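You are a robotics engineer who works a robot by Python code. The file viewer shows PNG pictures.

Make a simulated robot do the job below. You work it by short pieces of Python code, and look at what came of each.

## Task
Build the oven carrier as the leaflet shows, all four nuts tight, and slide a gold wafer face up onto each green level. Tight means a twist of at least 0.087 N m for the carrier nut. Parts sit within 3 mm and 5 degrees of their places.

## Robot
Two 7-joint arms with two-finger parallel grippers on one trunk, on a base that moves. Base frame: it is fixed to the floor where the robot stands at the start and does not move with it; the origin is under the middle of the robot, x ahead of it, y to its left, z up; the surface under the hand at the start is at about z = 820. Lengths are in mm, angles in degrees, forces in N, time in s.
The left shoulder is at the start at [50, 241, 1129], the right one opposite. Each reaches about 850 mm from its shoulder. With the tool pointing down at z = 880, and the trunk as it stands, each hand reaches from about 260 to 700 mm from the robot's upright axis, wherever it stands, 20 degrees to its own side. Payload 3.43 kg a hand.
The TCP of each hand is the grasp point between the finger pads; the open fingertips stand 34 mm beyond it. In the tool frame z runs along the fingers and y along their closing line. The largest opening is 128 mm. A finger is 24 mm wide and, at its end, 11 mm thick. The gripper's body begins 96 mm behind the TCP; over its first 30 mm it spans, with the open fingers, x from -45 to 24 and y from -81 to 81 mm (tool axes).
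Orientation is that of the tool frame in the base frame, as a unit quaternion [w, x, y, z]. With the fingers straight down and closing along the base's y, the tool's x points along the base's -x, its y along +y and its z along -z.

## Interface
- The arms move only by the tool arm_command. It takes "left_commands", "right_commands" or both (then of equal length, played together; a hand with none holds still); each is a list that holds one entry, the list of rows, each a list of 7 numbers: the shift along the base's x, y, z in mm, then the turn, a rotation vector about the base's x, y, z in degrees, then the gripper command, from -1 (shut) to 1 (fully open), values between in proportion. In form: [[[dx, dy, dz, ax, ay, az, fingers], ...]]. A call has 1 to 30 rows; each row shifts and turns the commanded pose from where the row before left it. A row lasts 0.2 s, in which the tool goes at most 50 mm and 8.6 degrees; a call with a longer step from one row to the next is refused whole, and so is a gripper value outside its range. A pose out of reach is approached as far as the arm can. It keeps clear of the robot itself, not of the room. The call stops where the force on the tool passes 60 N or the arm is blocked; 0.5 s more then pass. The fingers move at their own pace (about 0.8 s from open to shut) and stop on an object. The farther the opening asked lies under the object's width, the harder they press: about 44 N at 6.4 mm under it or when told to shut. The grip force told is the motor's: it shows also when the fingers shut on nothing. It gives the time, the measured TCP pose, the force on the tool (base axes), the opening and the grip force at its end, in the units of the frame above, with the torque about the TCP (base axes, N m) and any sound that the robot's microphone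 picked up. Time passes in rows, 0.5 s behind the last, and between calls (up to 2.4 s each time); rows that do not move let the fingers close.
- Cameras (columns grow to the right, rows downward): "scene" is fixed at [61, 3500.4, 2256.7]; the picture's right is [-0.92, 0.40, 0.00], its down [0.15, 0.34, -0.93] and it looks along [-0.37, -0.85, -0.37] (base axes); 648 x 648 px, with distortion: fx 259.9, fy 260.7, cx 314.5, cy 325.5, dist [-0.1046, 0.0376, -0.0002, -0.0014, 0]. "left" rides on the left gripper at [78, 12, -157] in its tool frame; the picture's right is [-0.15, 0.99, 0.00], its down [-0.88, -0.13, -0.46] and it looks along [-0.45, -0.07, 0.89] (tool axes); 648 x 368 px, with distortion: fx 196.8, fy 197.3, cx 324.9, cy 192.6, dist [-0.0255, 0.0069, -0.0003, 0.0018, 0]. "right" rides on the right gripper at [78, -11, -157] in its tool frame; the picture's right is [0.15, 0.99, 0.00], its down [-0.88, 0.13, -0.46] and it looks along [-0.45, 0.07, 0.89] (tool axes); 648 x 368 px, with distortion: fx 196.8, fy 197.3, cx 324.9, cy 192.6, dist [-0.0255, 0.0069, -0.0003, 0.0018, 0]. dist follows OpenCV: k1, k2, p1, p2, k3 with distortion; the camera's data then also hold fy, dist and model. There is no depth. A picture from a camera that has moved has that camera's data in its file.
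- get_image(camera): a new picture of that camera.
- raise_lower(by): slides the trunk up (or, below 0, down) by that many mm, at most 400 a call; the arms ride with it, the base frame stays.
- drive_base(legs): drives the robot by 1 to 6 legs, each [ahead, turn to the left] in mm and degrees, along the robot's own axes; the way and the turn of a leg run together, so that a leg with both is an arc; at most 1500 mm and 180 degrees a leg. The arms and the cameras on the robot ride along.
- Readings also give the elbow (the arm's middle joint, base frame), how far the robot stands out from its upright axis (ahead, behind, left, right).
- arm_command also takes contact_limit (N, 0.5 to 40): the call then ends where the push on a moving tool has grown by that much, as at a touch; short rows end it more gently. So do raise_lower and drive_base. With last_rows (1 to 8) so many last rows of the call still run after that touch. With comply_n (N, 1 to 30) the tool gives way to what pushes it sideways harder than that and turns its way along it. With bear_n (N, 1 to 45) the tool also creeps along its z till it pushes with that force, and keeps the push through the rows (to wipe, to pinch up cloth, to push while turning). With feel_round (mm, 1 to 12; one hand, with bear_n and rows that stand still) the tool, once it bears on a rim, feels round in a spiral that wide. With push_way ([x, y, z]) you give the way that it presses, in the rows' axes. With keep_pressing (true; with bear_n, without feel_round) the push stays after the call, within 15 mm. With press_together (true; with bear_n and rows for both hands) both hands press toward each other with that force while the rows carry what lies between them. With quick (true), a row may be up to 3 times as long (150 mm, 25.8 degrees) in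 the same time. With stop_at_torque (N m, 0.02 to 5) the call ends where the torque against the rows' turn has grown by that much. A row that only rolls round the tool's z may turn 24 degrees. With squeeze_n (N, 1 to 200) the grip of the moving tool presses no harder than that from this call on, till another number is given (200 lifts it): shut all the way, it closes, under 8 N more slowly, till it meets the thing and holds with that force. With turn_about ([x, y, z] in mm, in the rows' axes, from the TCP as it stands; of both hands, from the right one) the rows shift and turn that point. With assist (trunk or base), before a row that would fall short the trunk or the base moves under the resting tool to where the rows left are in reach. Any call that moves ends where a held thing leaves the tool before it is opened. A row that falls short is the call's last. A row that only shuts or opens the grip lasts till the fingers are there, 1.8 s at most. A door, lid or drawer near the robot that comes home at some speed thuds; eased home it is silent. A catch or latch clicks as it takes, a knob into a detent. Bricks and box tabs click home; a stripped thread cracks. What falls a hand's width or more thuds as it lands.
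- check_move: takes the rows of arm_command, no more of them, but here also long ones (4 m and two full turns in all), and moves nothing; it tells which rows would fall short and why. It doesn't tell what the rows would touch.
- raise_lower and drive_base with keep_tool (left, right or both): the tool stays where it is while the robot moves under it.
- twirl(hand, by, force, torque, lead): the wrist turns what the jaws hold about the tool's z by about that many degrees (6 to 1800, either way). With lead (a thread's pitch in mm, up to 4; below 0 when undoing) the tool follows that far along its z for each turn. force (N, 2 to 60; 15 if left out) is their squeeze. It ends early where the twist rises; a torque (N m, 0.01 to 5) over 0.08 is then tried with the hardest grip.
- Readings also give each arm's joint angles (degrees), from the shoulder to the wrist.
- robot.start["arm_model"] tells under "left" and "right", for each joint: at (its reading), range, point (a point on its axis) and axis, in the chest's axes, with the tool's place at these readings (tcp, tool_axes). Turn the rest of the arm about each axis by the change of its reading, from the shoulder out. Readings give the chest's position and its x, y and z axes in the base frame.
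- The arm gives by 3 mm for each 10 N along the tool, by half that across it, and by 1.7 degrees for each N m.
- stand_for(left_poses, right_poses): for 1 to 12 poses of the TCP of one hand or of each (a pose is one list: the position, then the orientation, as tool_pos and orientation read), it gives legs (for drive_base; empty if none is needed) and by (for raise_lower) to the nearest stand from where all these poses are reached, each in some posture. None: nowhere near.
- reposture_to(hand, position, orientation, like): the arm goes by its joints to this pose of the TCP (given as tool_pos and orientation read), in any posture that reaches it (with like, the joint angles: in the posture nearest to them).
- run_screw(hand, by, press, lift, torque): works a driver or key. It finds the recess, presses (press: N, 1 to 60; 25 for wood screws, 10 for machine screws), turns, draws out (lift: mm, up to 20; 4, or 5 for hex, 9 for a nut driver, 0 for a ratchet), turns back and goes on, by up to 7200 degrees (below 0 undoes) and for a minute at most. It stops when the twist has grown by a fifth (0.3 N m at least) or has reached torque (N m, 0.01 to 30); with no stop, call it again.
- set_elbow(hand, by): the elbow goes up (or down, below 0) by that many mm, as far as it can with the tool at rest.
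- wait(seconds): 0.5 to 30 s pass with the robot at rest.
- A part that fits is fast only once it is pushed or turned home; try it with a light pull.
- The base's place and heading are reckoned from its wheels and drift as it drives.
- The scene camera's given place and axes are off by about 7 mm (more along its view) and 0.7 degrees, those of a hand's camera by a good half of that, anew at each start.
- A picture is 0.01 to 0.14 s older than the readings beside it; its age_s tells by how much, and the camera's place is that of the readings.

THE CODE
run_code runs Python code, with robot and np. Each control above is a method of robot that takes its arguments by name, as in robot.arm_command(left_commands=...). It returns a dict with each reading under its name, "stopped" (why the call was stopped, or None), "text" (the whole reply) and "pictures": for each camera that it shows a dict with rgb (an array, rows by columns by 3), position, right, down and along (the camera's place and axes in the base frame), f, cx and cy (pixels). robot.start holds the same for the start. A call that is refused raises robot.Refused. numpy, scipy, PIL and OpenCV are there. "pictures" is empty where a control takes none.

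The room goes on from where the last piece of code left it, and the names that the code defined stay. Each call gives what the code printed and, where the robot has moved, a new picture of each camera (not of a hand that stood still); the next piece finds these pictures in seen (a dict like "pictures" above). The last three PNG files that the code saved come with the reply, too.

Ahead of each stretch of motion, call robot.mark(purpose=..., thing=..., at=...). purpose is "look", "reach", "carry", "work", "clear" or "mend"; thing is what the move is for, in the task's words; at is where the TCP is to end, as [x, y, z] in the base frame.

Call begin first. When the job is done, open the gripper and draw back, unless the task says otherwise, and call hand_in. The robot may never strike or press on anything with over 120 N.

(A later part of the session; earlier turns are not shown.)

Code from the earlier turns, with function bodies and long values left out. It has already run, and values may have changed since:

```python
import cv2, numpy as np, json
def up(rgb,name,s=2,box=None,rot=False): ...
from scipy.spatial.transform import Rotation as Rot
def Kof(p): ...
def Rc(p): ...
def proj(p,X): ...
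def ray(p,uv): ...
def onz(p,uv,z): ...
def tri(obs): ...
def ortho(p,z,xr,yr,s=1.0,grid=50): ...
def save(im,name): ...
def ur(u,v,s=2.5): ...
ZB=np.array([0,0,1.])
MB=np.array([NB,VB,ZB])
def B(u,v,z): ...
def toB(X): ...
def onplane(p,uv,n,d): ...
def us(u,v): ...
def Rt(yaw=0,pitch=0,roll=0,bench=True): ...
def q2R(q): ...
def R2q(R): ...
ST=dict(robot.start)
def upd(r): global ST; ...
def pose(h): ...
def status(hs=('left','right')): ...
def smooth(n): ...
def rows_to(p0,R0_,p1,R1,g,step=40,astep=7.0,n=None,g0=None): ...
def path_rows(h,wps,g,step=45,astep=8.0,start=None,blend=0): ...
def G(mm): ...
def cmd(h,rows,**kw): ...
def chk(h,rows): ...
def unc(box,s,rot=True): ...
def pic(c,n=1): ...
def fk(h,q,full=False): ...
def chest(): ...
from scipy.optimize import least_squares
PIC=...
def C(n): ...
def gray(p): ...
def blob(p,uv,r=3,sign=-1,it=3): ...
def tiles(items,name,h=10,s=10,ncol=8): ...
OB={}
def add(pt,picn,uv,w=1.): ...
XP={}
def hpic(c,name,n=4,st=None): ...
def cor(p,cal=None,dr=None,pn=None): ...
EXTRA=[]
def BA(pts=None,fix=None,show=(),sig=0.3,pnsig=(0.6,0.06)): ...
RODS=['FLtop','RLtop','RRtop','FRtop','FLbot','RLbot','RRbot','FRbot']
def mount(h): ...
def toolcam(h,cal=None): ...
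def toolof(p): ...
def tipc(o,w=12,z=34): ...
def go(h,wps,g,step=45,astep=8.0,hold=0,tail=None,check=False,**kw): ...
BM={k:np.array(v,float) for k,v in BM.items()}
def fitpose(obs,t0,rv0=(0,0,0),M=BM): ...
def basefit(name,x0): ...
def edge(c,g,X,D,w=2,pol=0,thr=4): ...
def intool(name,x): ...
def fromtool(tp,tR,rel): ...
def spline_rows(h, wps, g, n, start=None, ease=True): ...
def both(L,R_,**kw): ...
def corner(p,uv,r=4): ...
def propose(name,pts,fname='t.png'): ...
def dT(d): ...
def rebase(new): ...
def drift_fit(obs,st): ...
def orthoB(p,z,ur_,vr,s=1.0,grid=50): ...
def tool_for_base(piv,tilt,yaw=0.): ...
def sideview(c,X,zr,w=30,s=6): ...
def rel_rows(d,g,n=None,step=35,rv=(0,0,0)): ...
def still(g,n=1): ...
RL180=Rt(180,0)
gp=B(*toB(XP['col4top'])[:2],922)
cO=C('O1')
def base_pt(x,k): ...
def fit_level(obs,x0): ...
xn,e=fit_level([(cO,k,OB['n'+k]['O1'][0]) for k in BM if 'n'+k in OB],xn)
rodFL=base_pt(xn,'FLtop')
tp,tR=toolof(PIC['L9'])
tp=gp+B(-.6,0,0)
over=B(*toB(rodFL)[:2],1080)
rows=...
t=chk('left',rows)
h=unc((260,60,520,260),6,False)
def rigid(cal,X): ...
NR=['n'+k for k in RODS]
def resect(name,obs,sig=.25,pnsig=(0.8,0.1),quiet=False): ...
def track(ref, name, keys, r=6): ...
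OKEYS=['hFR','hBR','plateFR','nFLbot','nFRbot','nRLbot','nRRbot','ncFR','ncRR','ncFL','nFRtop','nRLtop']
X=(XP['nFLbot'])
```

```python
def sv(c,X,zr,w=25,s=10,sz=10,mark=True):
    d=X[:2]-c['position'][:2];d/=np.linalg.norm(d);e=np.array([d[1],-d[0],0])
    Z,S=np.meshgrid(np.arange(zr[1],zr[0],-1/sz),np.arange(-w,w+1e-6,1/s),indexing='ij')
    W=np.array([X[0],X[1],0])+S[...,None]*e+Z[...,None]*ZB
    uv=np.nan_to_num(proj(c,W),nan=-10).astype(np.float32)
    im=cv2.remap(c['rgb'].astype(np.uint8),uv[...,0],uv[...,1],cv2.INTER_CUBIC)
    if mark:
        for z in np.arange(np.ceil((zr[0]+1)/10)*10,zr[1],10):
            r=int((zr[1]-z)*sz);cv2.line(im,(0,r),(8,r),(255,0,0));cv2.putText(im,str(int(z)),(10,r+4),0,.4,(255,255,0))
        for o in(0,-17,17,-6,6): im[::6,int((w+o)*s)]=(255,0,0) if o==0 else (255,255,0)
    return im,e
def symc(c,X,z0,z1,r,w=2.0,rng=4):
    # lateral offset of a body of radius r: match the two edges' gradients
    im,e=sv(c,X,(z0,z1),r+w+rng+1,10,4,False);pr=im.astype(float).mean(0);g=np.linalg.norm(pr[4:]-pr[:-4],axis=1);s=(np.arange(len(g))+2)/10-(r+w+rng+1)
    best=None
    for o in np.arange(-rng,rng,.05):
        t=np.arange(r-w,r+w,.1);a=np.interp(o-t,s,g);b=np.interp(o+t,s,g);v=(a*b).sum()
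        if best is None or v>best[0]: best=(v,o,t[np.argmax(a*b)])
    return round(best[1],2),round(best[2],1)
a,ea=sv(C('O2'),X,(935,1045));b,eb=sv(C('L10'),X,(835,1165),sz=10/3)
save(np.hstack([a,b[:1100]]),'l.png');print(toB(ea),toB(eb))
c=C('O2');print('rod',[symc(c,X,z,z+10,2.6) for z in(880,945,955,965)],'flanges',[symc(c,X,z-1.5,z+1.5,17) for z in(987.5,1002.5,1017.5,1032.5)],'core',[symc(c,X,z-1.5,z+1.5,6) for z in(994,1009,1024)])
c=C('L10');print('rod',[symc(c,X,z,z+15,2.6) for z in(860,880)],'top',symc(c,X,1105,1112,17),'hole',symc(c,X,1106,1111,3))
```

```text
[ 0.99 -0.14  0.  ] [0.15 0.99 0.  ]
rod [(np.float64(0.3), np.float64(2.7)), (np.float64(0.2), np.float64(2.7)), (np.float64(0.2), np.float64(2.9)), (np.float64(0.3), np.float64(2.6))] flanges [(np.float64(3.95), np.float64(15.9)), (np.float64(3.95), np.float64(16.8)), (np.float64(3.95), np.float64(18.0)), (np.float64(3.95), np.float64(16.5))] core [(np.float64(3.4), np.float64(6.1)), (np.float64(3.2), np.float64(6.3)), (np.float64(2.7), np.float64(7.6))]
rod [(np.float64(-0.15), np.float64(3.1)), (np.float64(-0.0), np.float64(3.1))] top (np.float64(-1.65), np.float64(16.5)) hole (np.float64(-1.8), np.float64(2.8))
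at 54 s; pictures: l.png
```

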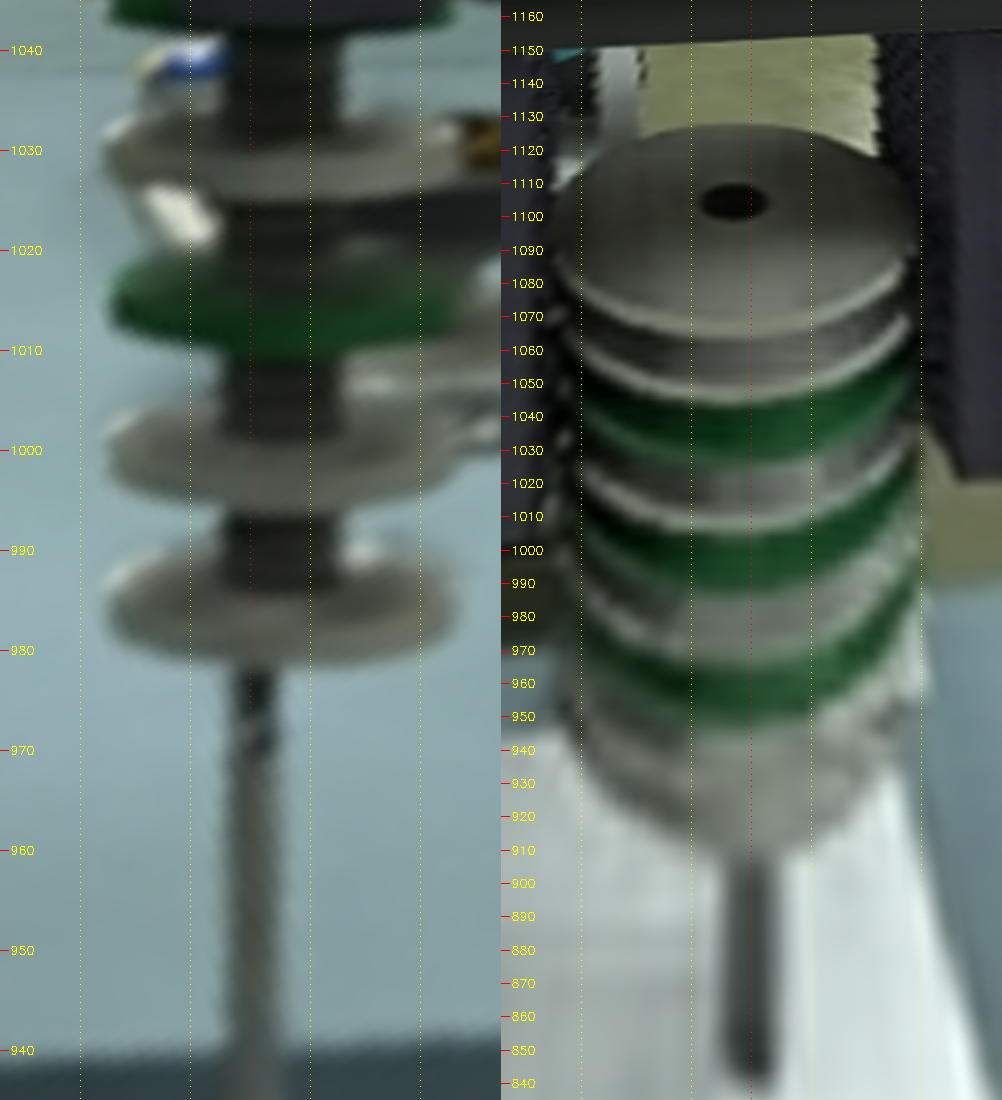

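```python
LKEYS=['nRLtop','nRRtop','nFRtop','nRRbot','nFRbot','ncRL','ncFR','hFL','hFR','hBL','hBR']
def measure(X,on,ln,ztip=979.3,ztop=None,show=True,zb=None):
    co,cl=C(on),C(ln);tp,tR=toolof(PIC[ln]);zb=tp[2]-96.5 if zb is None else zb
    rod=np.median([symc(co,X,z,z+8,2.6,1.5,3)[0] for z in(945,953,961)])
    core=[symc(co,X,zb+z-2,zb+z+2,6,1.5,6)[0] for z in(8,23.3,38.6)];fl=[symc(co,X,zb+z-1,zb+z+1,17.2,1.5,6)[0] for z in(1.5,16.8,32.1)]
    rodl=np.mean([symc(cl,X,z,z+12,2.7,1.5,3)[0] for z in(862,876)])
    hole=blob(cl,proj(cl,tp+tR@np.array([0,0,-29.])),6);H=onz(cl,hole,zb+125.7)
    a,ea=sv(co,X,(935,1045));b,eb=sv(cl,X,(835,1165),sz=10/3)
    print('right: rod',rod,'core',np.array(core),'flange',np.array(fl),'e',toB(ea),'| left: rod',round(rodl,2),'top hole',toB(H-X)[:2],'lat',((H-X)@eb).round(2),'e',toB(eb),'| tool-rod',toB(tp-X)[:2],'z',tp[2].round(1))
    if show: save(np.hstack([a,b[:1100]]),'l.png')
    d=np.linalg.solve(np.array([toB(ea)[:2],toB(eb)[:2]]),[np.median(core+fl)-rod,(H-X)@eb-rodl]);print('offset',d)
    return d
r=cmd('left',rel_rows(B(-2.77,1.83,-1.5),-1,2)+still(-1));status(['left'])
hpic('left','L11',4);hpic('right','O3',4)
resect('O3',track('O1','O3',OKEYS));resect('L11',track('L10','L11',LKEYS))
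d=measure(X,'O3','L11')
```

```text
left B [ 481.6   590.93 1078.2 ] z [-0.  0. -1.] x [ 1.  0. -0.] F [ 0.29  0.34 -0.6 ] M [-0.02, 0.0, -0.04] open 34.6 gf 43.8 q [116.3, 49.0, -101.5, 125.9, -71.1, 87.3, 71.9]
t 54.6 stopped None base [292.7, 306.7, -21.2] chest [293.2, 305.7, 1230.0]
O3 pn [-0.16  0.59  0.73 -0.06 -0.05  0.05] res 1.25
Traceback (most recent call last):
  File "code32", line 16, in <module>
    resect('O3',track('O1','O3',OKEYS));resect('L11',track('L10','L11',LKEYS))
                                        ~~~~~~^^^^^^^^^^^^^^^^^^^^^^^^^^^^^^^^
  File "code30", line 23, in resect
    S=least_squares(res,np.zeros(6),loss='soft_l1');p['pn']=S.x
  File "code30", line 22, in res
    c=cor(p,pn=x);return np.r_[np.concatenate([(proj(c,XP[k])-np.array(uv))/sig for k,uv in obs.items()]),x/np.repeat(pnsig,3)]
                                                       ~~^^^
KeyError: 'ncRL'
at 55 s; pictures: scene
```

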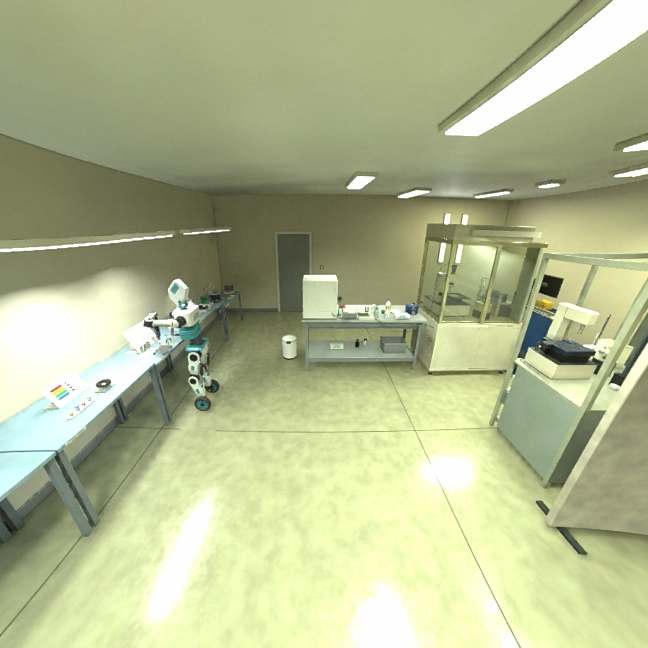

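```python
LKEYS.remove('ncRL');OKEYS.remove('ncFL')
resect('O3',track('O1','O3',OKEYS));resect('L11',track('L10','L11',LKEYS))
d=measure(X,'O3','L11')
```

```text
O3 pn [-0.06  0.2   0.77 -0.01 -0.02  0.1 ] res 0.45
L11 pn [ 0.65 -0.61  1.11  0.09 -0.07  0.04] res 0.44
right: rod 0.0 core [-0.2  -0.1  -0.15] flange [ 0.3  0.1 -0.2] e [ 0.99 -0.14  0.  ] | left: rod 0.18 top hole [-0.53 -0.81] lat -0.87 e [0.14 0.99 0.  ] | tool-rod [-1.39 -0.45] z 1079.1
offset [-0.27 -1.02]
at 55 s; pictures: l.png
```

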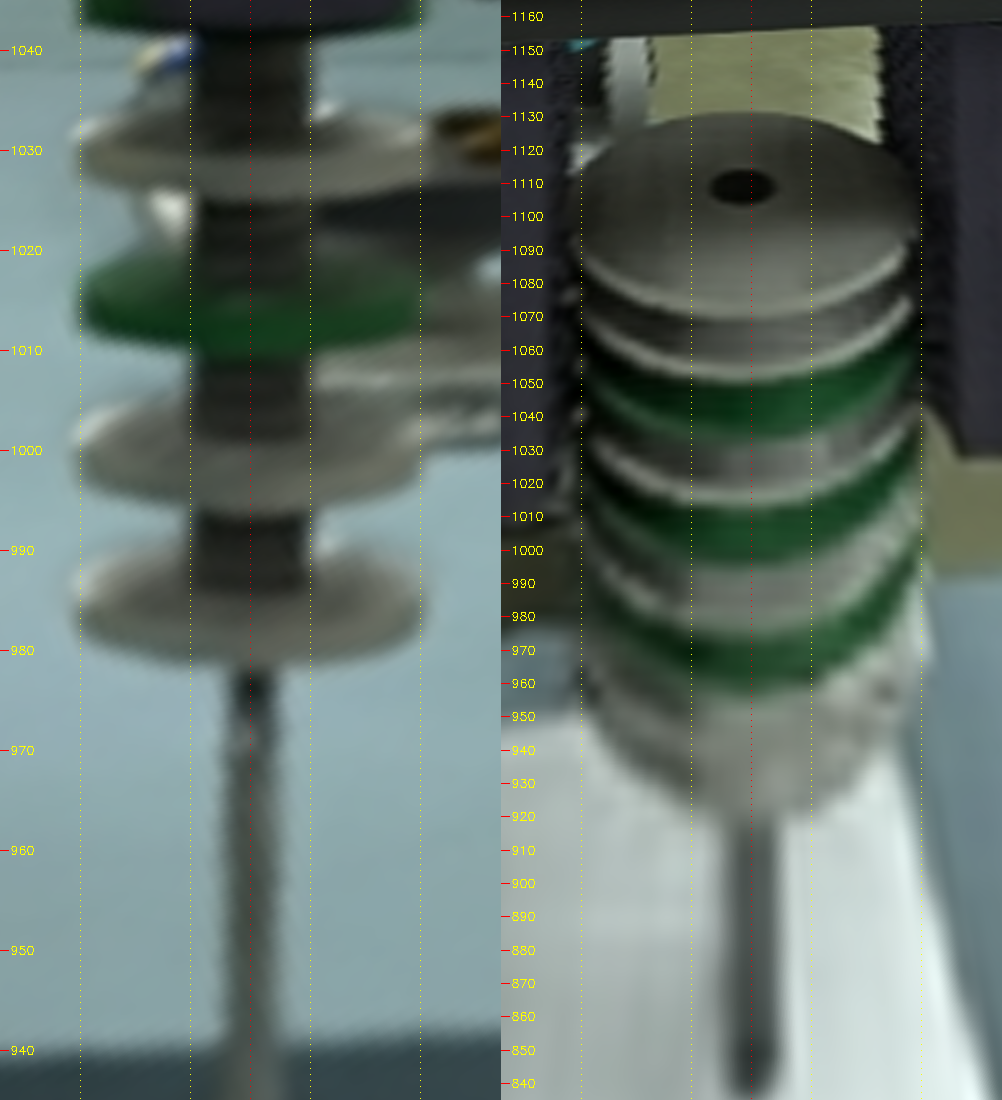

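```python
rows=[[*map(float,B(.2,.7,-.8)),0,0,0,-1]]+[[0,0,-2,0,0,0,-1]]*4+[[0,0,-4,0,0,0,-1]]*4
r=cmd('left',rows,contact_limit=5);status(['left'])
hpic('right','O4',3);resect('O4',track('O1','O4',OKEYS));save(sv(C('O4'),X,(935,1045))[0],'r.png')
```

```text
left B [ 481.51  592.64 1054.7 ] z [-0. -0. -1.] x [ 1. -0. -0.] F [ 1.41 -2.98  1.1 ] M [-0.22, 0.03, -0.03] open 34.6 gf 44.0 q [115.0, 49.7, -104.4, 127.3, -74.3, 84.2, 72.0]
t 56.9 stopped None base [292.7, 306.7, -21.2] chest [293.4, 303.9, 1227.8]
O4 pn [ 0.    0.09  0.33 -0.02 -0.01  0.11] res 0.59
at 57 s; pictures: scene, left, r.png
```

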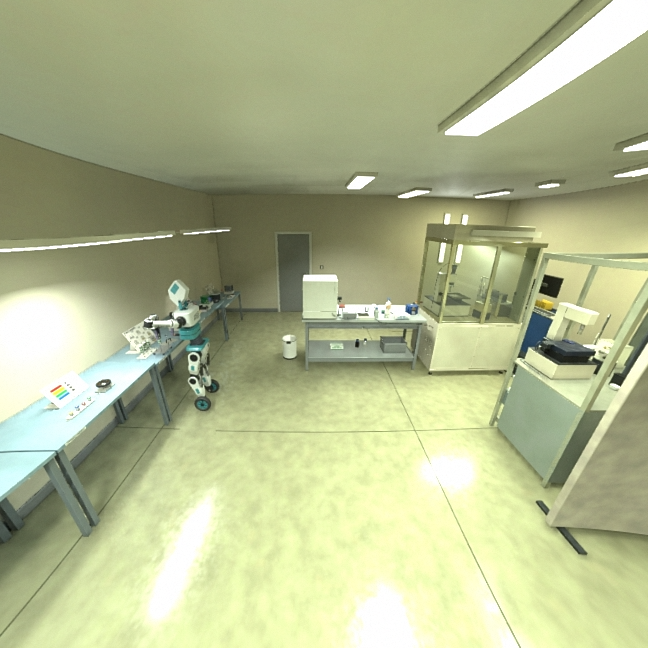

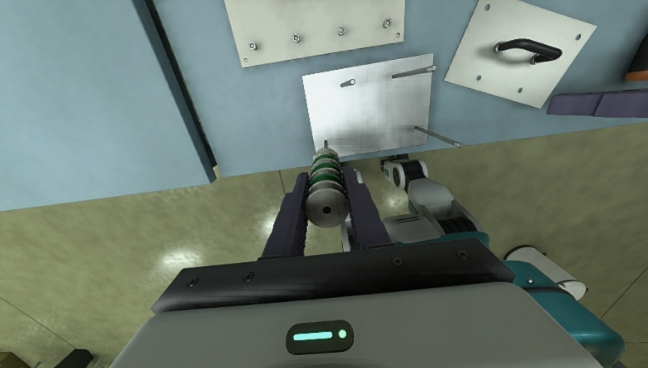

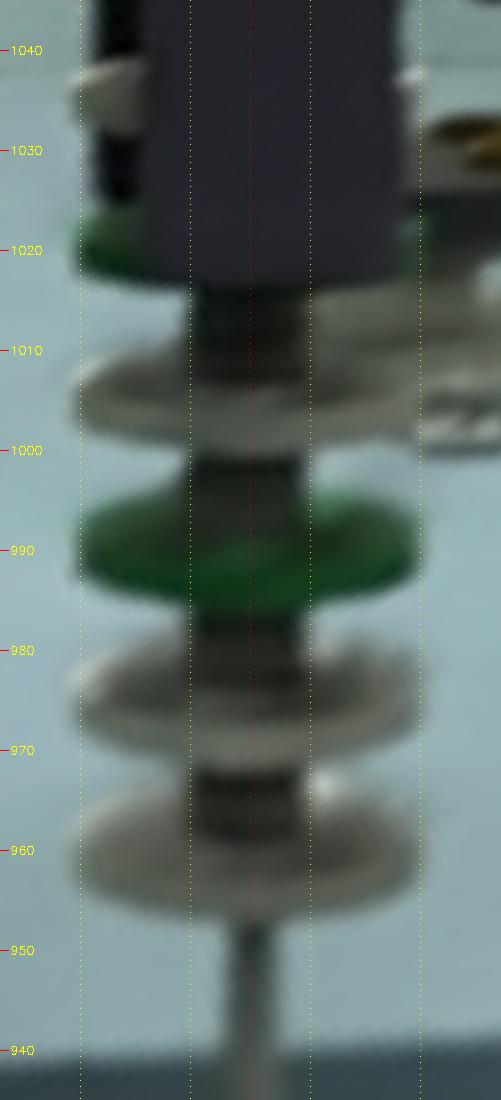

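```python
rows=[[*map(float,B(.3,-.8,-5)),0,0,0,-1]]+[[0,0,-5,0,0,0,-1]]*20+[[0,0,-2.5,0,0,0,-1]]*5
r=cmd('left',rows,contact_limit=8);status(['left'])
hpic('right','O4',3);resect('O4',track('O1','O4',OKEYS));save(sv(C('O4'),X,(830,1000),s=8,sz=8)[0],'r.png')
```

```text
STOPPED stopped in row 26 (left hand): the force on the tool changed by as much as was asked; the commanded pose now lies on the row's line, as far along as the tool got
left B [481.41 591.61 942.9 ] z [-0.  0. -1.] x [ 1.  0. -0.] F [0.06 0.35 0.4 ] M [0.01, 0.01, 0.01] open 34.6 gf 43.5 q [101.6, 47.3, -113.5, 127.5, -92.9, 73.5, 76.2]
t 62.7 stopped stopped in row 26 (left hand): the force on the tool changed by as much as was asked; the commanded pose now lies on the row's line, as far along as the tool got base [292.7, 306.7, -21.2] chest [293.3, 304.2, 1228.0]
O4 pn [ 0.01  0.15  0.41 -0.02 -0.01  0.13] res 0.57
at 63 s; pictures: scene, left, r.png
```

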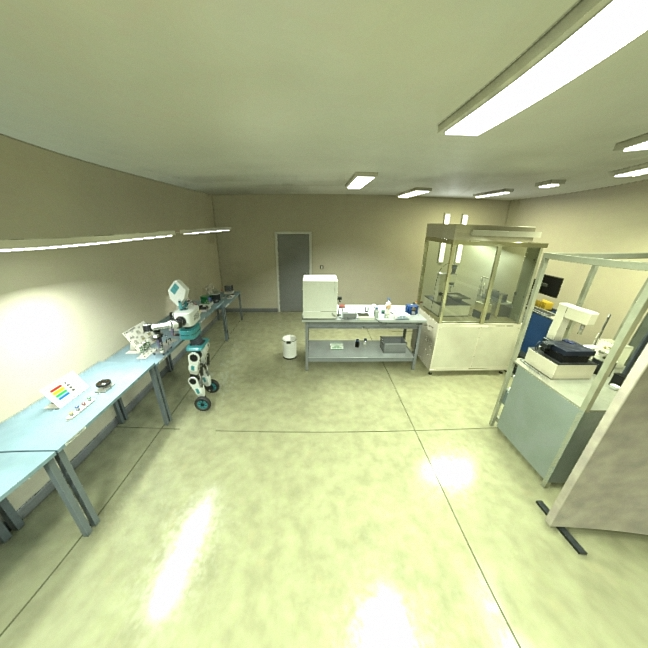

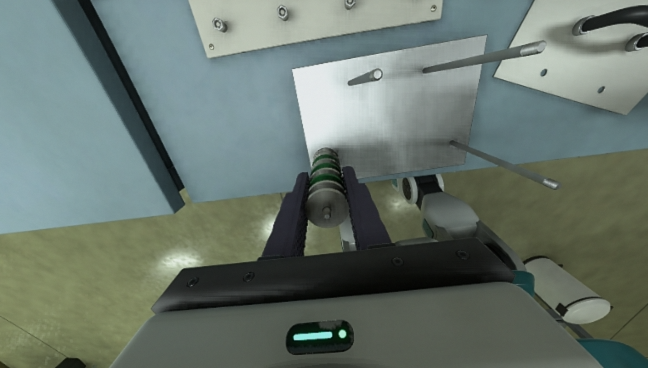

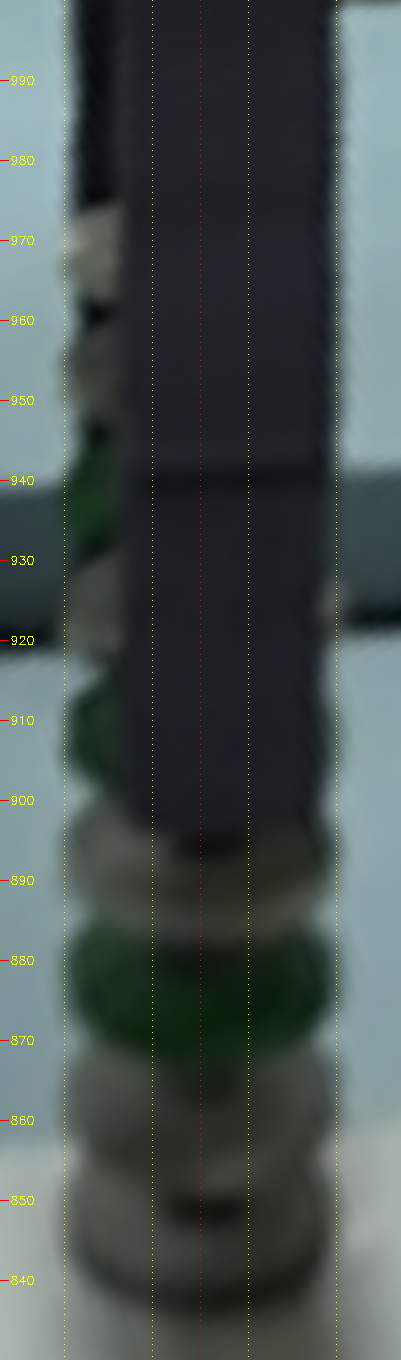

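```python
hpic('left','L12',6)
def autoobs(name,keys):
    c=C(name);o={}
    for k in keys:
        uv=proj(c,XP[k])
        if not(8<uv[0]<640 and 8<uv[1]<245): continue
        z=(XP[k]-c['position'])@c['along']
        o[k]=blob(c,uv,int(max(2,round(197*3.4/z+1.5))))
    return o
resect('L12',autoobs('L12',['hFL','hFR']))
XP['nFLtop']=np.r_[XP['nFLbot'][:2],979.3]
def fetch(col,rod,idx,start,side=0):
    tp,tR=start;gp=B(*toB(XP[col])[:2],922);rb=toB(XP['n'+rod+'top']);tb=toB(tp);gb=toB(gp)
    robot.mark(purpose='clear',thing=f'column {idx-1}',at=list(map(float,B(tb[0],tb[1],1030))))
    r=cmd('left',still(G(48),2))
    robot.mark(purpose='reach',thing=f'column {idx} of 4',at=list(map(float,gp)))
    mid=(tb+gb)/2
    rows=spline_rows('left',[(B(tb[0],tb[1],1000),RL180),(B(*(tb*.85+gb*.15)[:2],1035),RL180),(B(*(tb*.15+gb*.85)[:2],1030),RL180),(gp+[0,0,72],RL180),(gp,RL180)],G(48),None,start=(tp,tR))
    t=chk('left',rows)
    if 'every row' not in t: print(t);return False
    r=cmd('left',rows);status(['left'])
    if r['stopped'] or abs(ST['left_ft_force'][2])>4: return False
    hpic('left',f'Lg{idx}',3)
    r=cmd('left',still(-1));print('opening',ST['left_opening'])
    if not 33<ST['left_opening']<36: return False
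    over=B(rb[0]-1.6,rb[1]+.8,1081)
    robot.mark(purpose='carry',thing=f'column {idx} onto its rod',at=list(map(float,B(rb[0],rb[1],943))))
    ob=toB(over)
    rows=spline_rows('left',[(gp+[0,0,50],RL180),(gp+[0,0,130],RL180),(B(*(gb*.75+ob*.25)[:2],1098),RL180),(B(*(gb*.1+ob*.9)[:2],1097),RL180),(over,RL180)],-1,None,start=(gp,RL180))
    t=chk('left',rows)
    if 'every row' not in t: print(t);return False
    r=cmd('left',rows);status(['left']);return not r['stopped']
ok=fetch('col3top','FR',2,toolof(PIC['L12']))
if ok:
    hpic('left','L13',4);hpic('right','O5',4)
    resect('O5',track('O1','O5',['hFR','hBR','plateFR','nFRbot','nRRbot','ncFR','ncRR','nRLbot']));resect('L13',autoobs('L13',['hBL','hFL','hFR','hBR']))
    d=measure(XP['nFRtop'],'O5','L13')
```

```text
L12 pn [ 0.84 -0.31  0.1  -0.04 -0.03  0.1 ] res 0.08
left B [716.52 616.74 919.4 ] z [-0. -0. -1.] x [ 1. -0. -0.] F [ 0.53 -0.21  0.2 ] M [-0.02, 0.01, -0.02] open 48.8 gf 0.1 q [92.0, 25.1, -108.1, 64.1, -80.3, 75.5, 34.8]
t 66.4 stopped None base [292.7, 306.7, -21.2] chest [291.7, 305.7, 1224.9]
opening 35.0
left B [ 482.16  424.54 1079.8 ] z [-0.   -0.01 -1.  ] x [ 1. -0. -0.] F [-0.41 -1.05 -0.7 ] M [-0.01, -0.04, -0.04] open 35.0 gf 43.8 q [114.7, 16.9, -97.8, 111.6, -67.8, 81.1, 88.6]
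t 70.6 stopped None base [292.7, 306.7, -21.2] chest [292.6, 305.4, 1228.8]
O5 pn [-0.18  0.19  0.63  0.01 -0.02  0.08] res 0.42
L13 pn [ 0.67 -0.26  0.06 -0.02 -0.09  0.  ] res 0.23
right: rod 0.3 core [-3.2 -3.3 -3.5] flange [-3.55 -3.2  -3.05] e [ 0.97 -0.24  0.  ] | left: rod -0.6 top hole [-5.69 -1.69] lat -2.46 e [0.14 0.99 0.  ] | tool-rod [-2.77 -1.75] z 1078.7
offset [-3.99 -1.32]
at 71 s; pictures: scene, left, l.png
```

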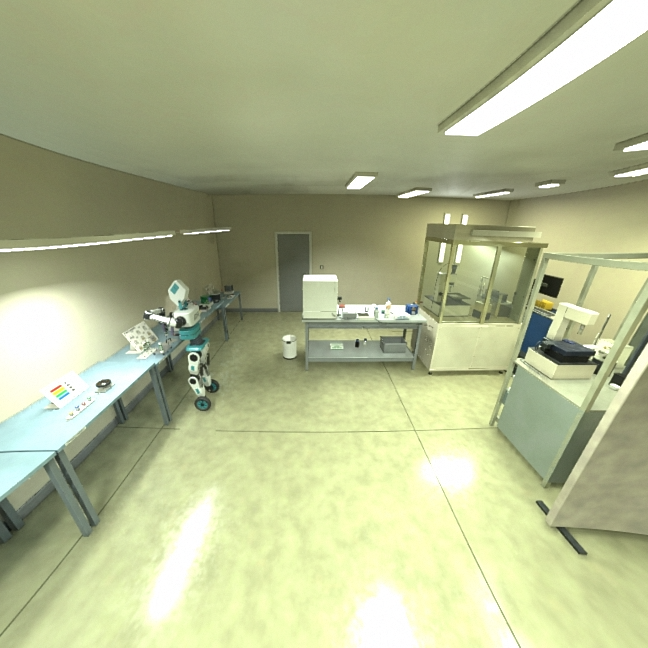

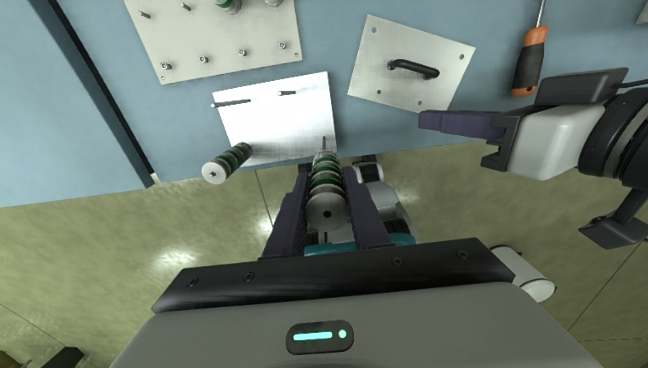

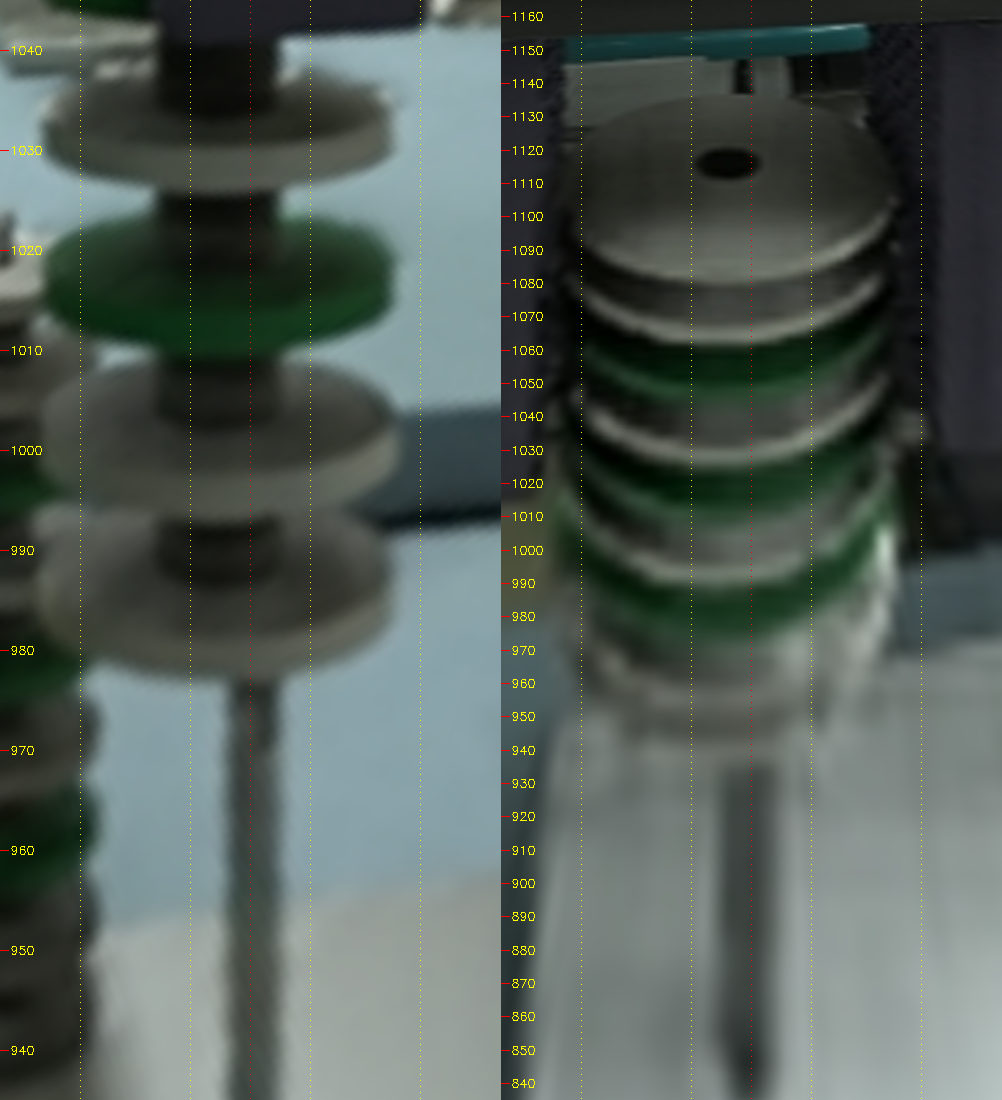

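```python
def slide(d=(0,0)):
    rows=[[*map(float,B(d[0],d[1],-1)),0,0,0,-1]]+[[0,0,-2,0,0,0,-1]]*3+[[0,0,-4,0,0,0,-1]]*2
    r=cmd('left',rows,contact_limit=6);status(['left'])
    if r['stopped']: return False
    F=toB(ST['left_ft_force']);c=np.clip(F[:2]*.22,-1,1)*(np.abs(F[:2])>1.3)
    z=pose('left')[0][2]
    rows=[[*map(float,B(c[0],c[1],-5)),0,0,0,-1]]+[[0,0,-5,0,0,0,-1]]*int((z-950)/5-1)+[[0,0,-2.5,0,0,0,-1]]*7
    r=cmd('left',rows,contact_limit=8);status(['left'])
    return bool(r['stopped']) and pose('left')[0][2]<946.5
OK2=['hFR','hBR','plateFR','nRRbot','ncFR','ncRR']
r=cmd('left',rel_rows(B(4.0,1.5,-1.5),-1,2)+still(-1));status(['left'])
hpic('left','L14',4);hpic('right','O6',4)
resect('O6',track('O1','O6',OK2+['nFRbot','nRLbot']));resect('L14',autoobs('L14',['hBL','hFL','hFR','hBR']))
d=measure(XP['nFRtop'],'O6','L14')
if np.linalg.norm(d)<1.0: print(slide(-d*.4))
```

```text
left B [ 486.21  427.51 1077.8 ] z [-0.   -0.01 -1.  ] x [ 1. -0. -0.] F [-0.46 -0.2  -0.6 ] M [0.01, -0.01, 0.01] open 35.0 gf 43.6 q [114.4, 17.4, -98.1, 111.2, -68.1, 81.2, 87.7]
t 71.2 stopped None base [292.7, 306.7, -21.2] chest [292.6, 305.8, 1228.8]
O6 pn [ 0.01  0.22  0.66  0.01 -0.04  0.08] res 0.41
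L14 pn [ 0.05 -0.65  0.04 -0.05 -0.01 -0.01] res 0.15
right: rod 0.4 core [-0.1 -0.1 -0.2] flange [-0.1   0.05  0.1 ] e [ 0.97 -0.24  0.  ] | left: rod -0.3 top hole [-1.7   1.24] lat 1.07 e [0.1 1.  0. ] | tool-rod [1.19 1.2 ] z 1078.2
offset [-0.17  1.39]
at 71 s; pictures: scene, left, l.png
```

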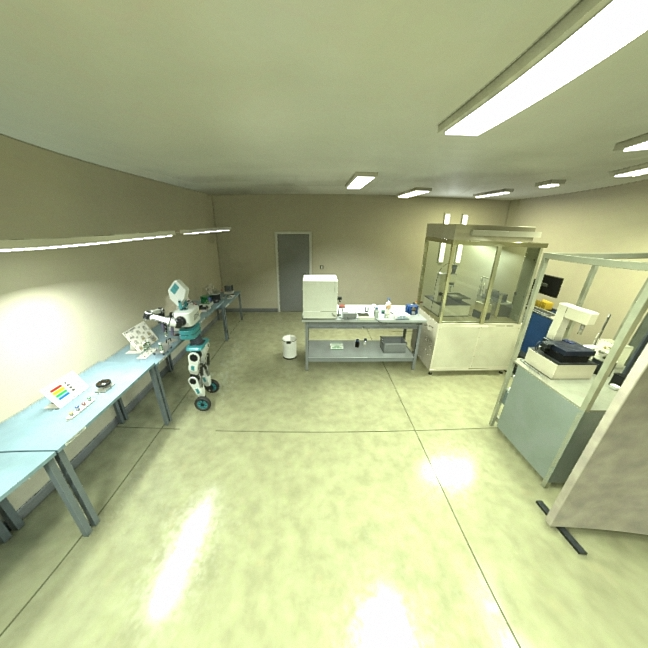

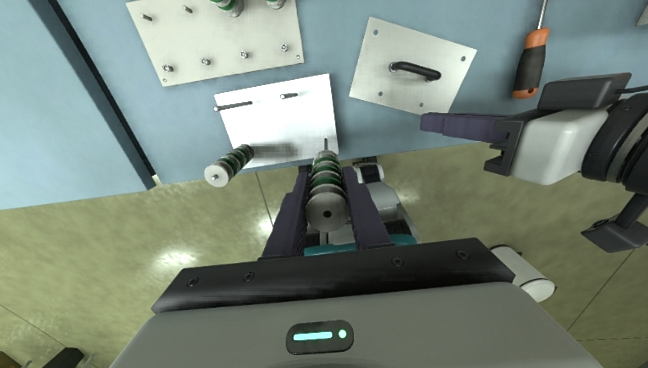

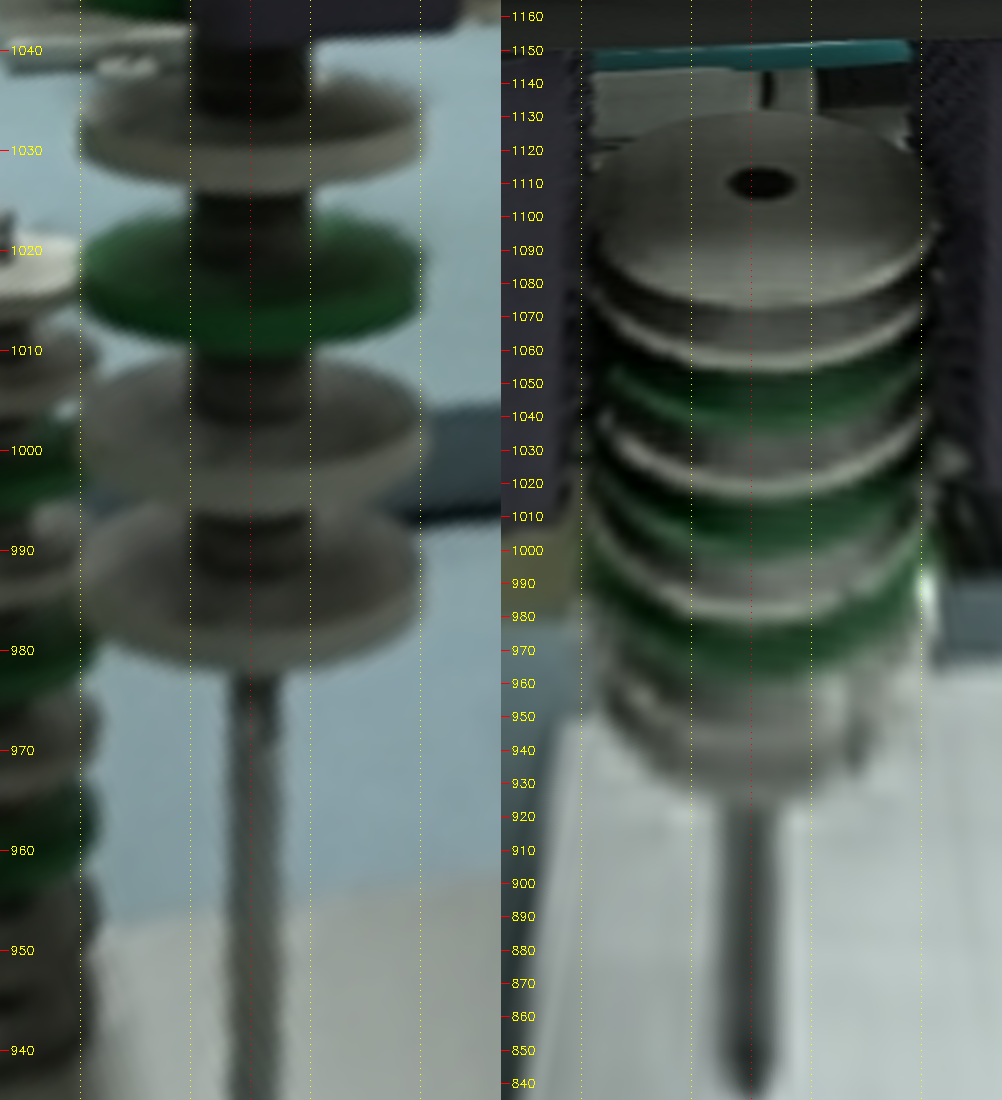

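```python
ok=slide((.15,-.9));print(ok)
hpic('left','L15',6);resect('L15',autoobs('L15',['hBL','hFL','hFR','hBR']))
```

```text
left B [ 487.64  427.48 1064.4 ] z [-0.01 -0.01 -1.  ] x [ 1.   -0.   -0.01] F [ 0.29  0.34 -0.7 ] M [0.0, 0.0, -0.02] open 35.0 gf 44.1 q [113.1, 17.1, -99.2, 111.5, -69.8, 79.9, 88.1]
t 72.8 stopped None base [292.7, 306.7, -21.2] chest [292.6, 305.8, 1228.8]
STOPPED stopped in row 2 (left hand): the force on the tool changed by as much as was asked; the commanded pose now lies on the row's line, as far along as the tool got
left B [ 487.51  427.53 1064.4 ] z [-0. -0. -1.] x [ 1. -0. -0.] F [-0.41  0.69  1.  ] M [0.03, -0.02, -0.01] open 35.0 gf 44.3 q [113.1, 17.1, -99.2, 111.5, -69.8, 80.0, 88.1]
t 73.7 stopped stopped in row 2 (left hand): the force on the tool changed by as much as was asked; the commanded pose now lies on the row's line, as far along as the tool got base [292.7, 306.7, -21.2] chest [292.4, 305.9, 1228.7]
False
L15 pn [ 0.79 -0.39  0.07 -0.03 -0.09  0.05] res 0.21
at 74 s; pictures: scene, left
```

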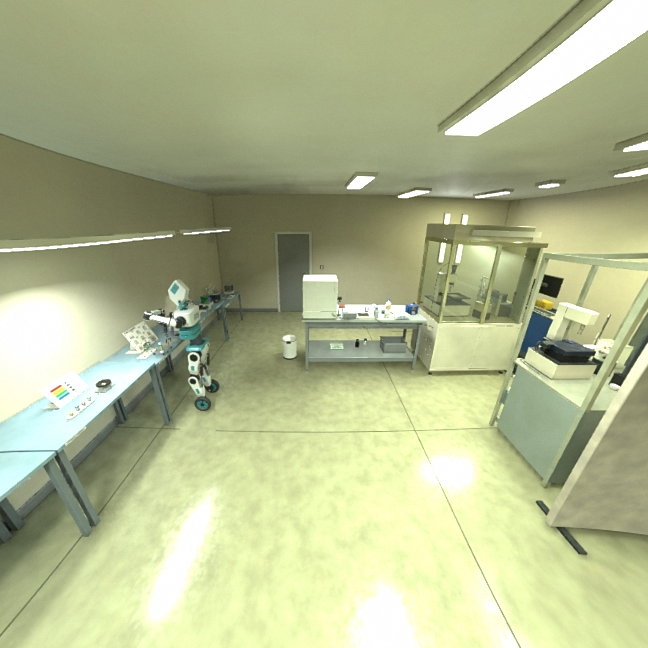

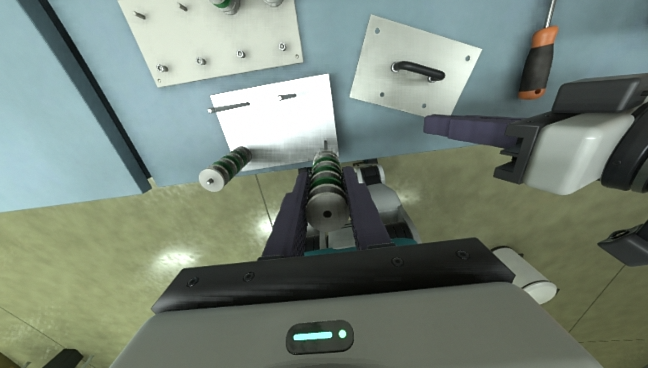

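```python
hpic('right','O7',4);resect('O7',track('O1','O7',OK2+['nFRbot','nRLbot']))
d=measure(XP['nFRtop'],'O7','L15',zb=970)
up(PIC['L12']['rgb'],'r.png',7,box=(330,25,570,200))
```

```text
O7 pn [-0.    0.24  0.84  0.02 -0.03  0.04] res 0.61
right: rod 0.55 core [1.   1.15 0.8 ] flange [1.  1.4 0.9] e [ 0.97 -0.24  0.  ] | left: rod -0.18 top hole [0.51 0.42] lat 0.47 e [0.1  0.99 0.  ] | tool-rod [1.99 0.56] z 1064.3
offset [0.61 0.59]
at 74 s; pictures: l.png, r.png
```

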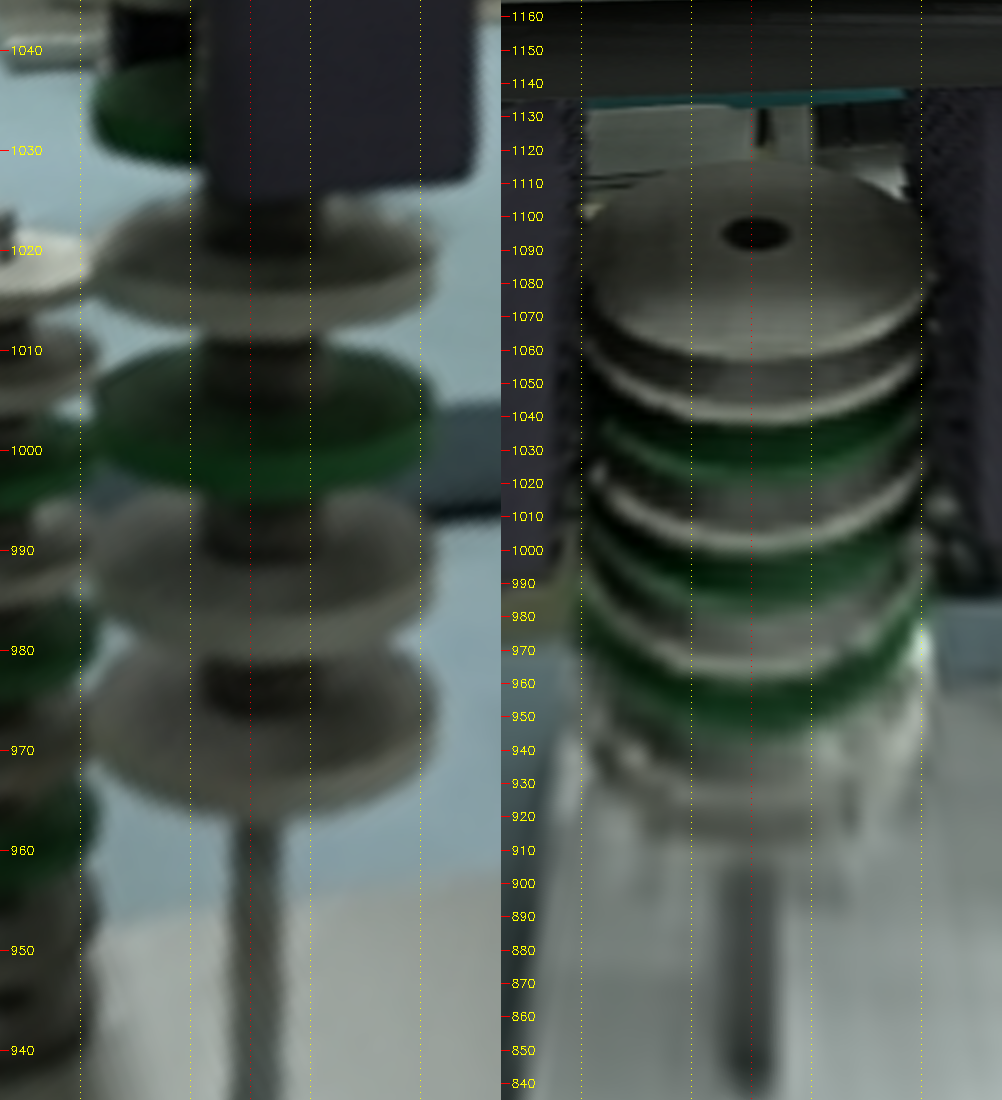

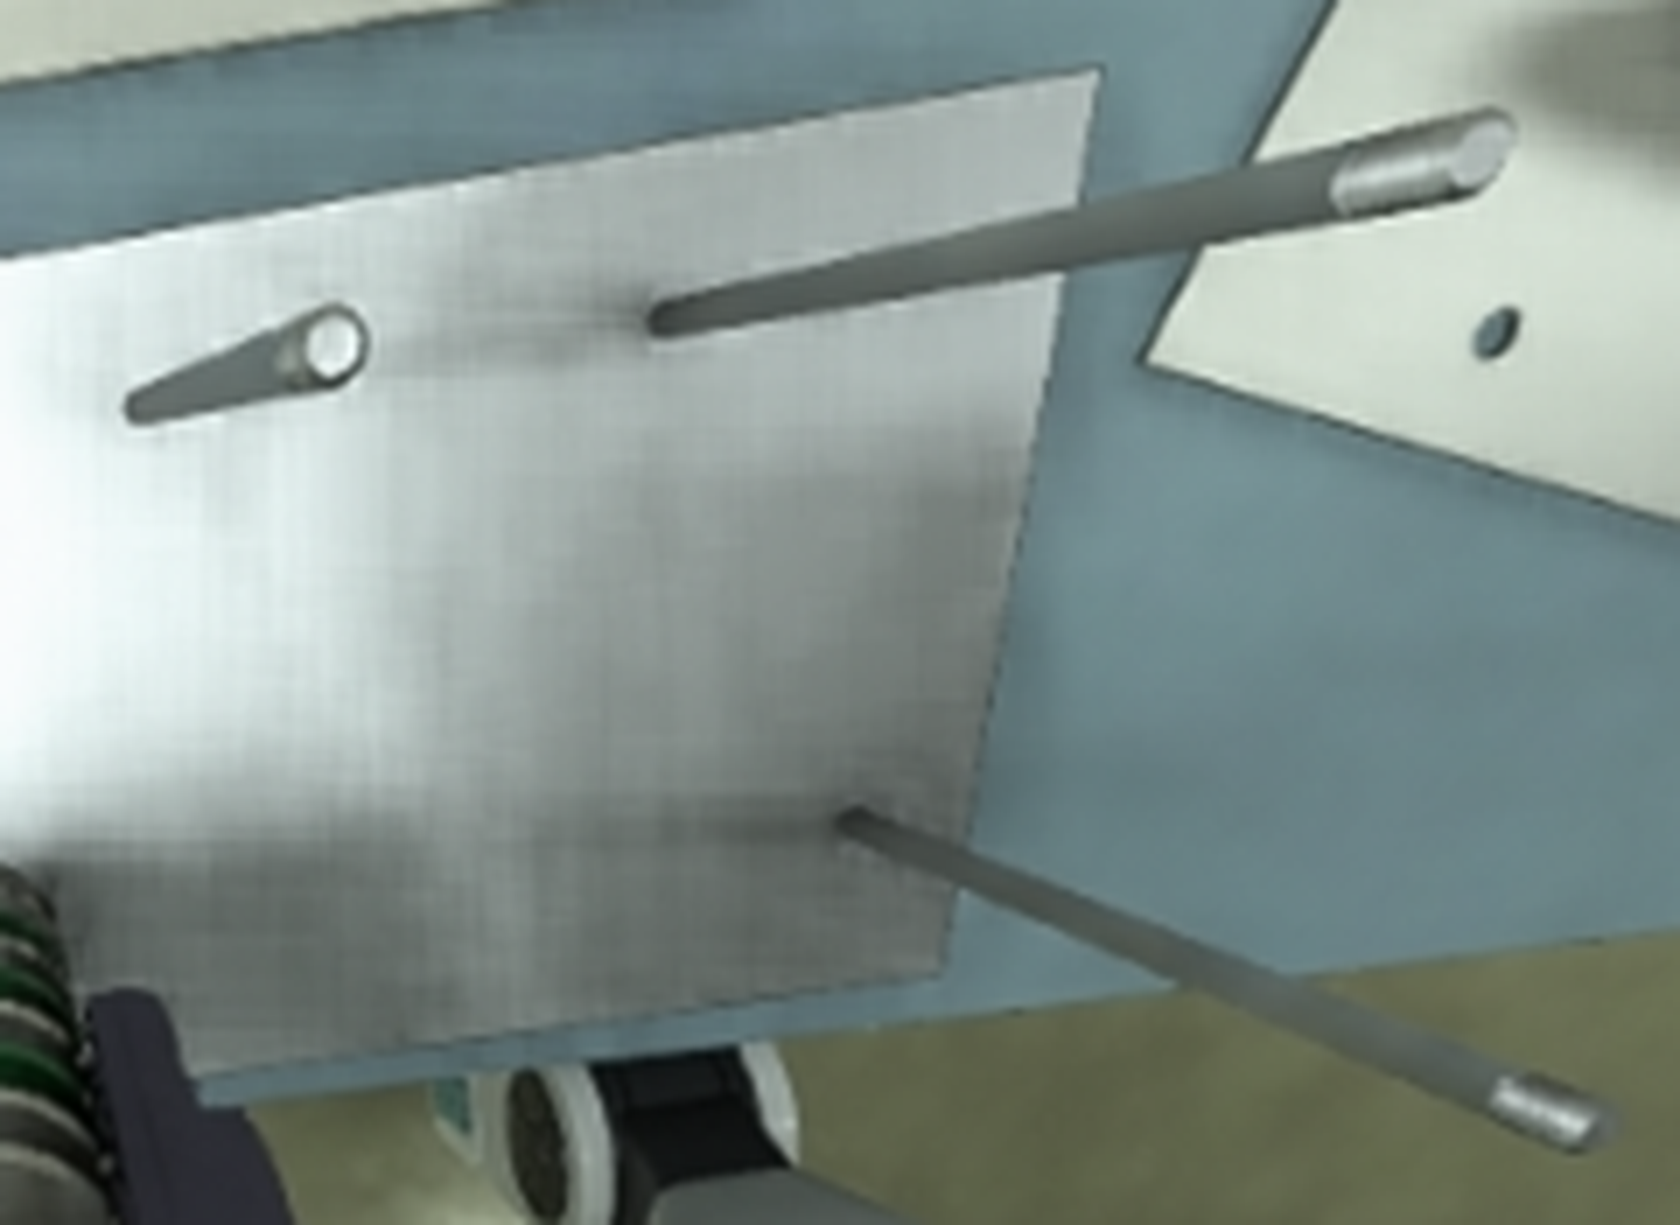

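```python
rows=[[*map(float,B(-.8,-.8,0)),0,0,0,-1],[0,0,-1,0,0,0,-1],[0,0,-3,0,0,0,-1]]+[[0,0,-5,0,0,0,-1]]*22+[[0,0,-3,0,0,0,-1]]*5
r=cmd('left',rows,contact_limit=8);status(['left'])
hpic('left','L15',6);resect('L15',autoobs('L15',['hBL','hFL','hFR','hBR']))
```

```text
STOPPED stopped in row 30 (left hand): the force on the tool changed by as much as was asked; the commanded pose now lies on the row's line, as far along as the tool got
left B [486.1  428.77 940.  ] z [-0. -0. -1.] x [ 1. -0. -0.] F [-0.38 -0.38  0.5 ] M [-0.01, 0.0, 0.01] open 35.0 gf 44.0 q [101.0, 13.9, -110.6, 112.2, -86.2, 69.3, 92.9]
t 80.5 stopped stopped in row 30 (left hand): the force on the tool changed by as much as was asked; the commanded pose now lies on the row's line, as far along as the tool got base [292.7, 306.7, -21.2] chest [292.5, 305.7, 1228.7]
L15 pn [ 0.67 -0.34  0.19 -0.03 -0.03  0.08] res 0.1
at 80 s; pictures: scene, left
```

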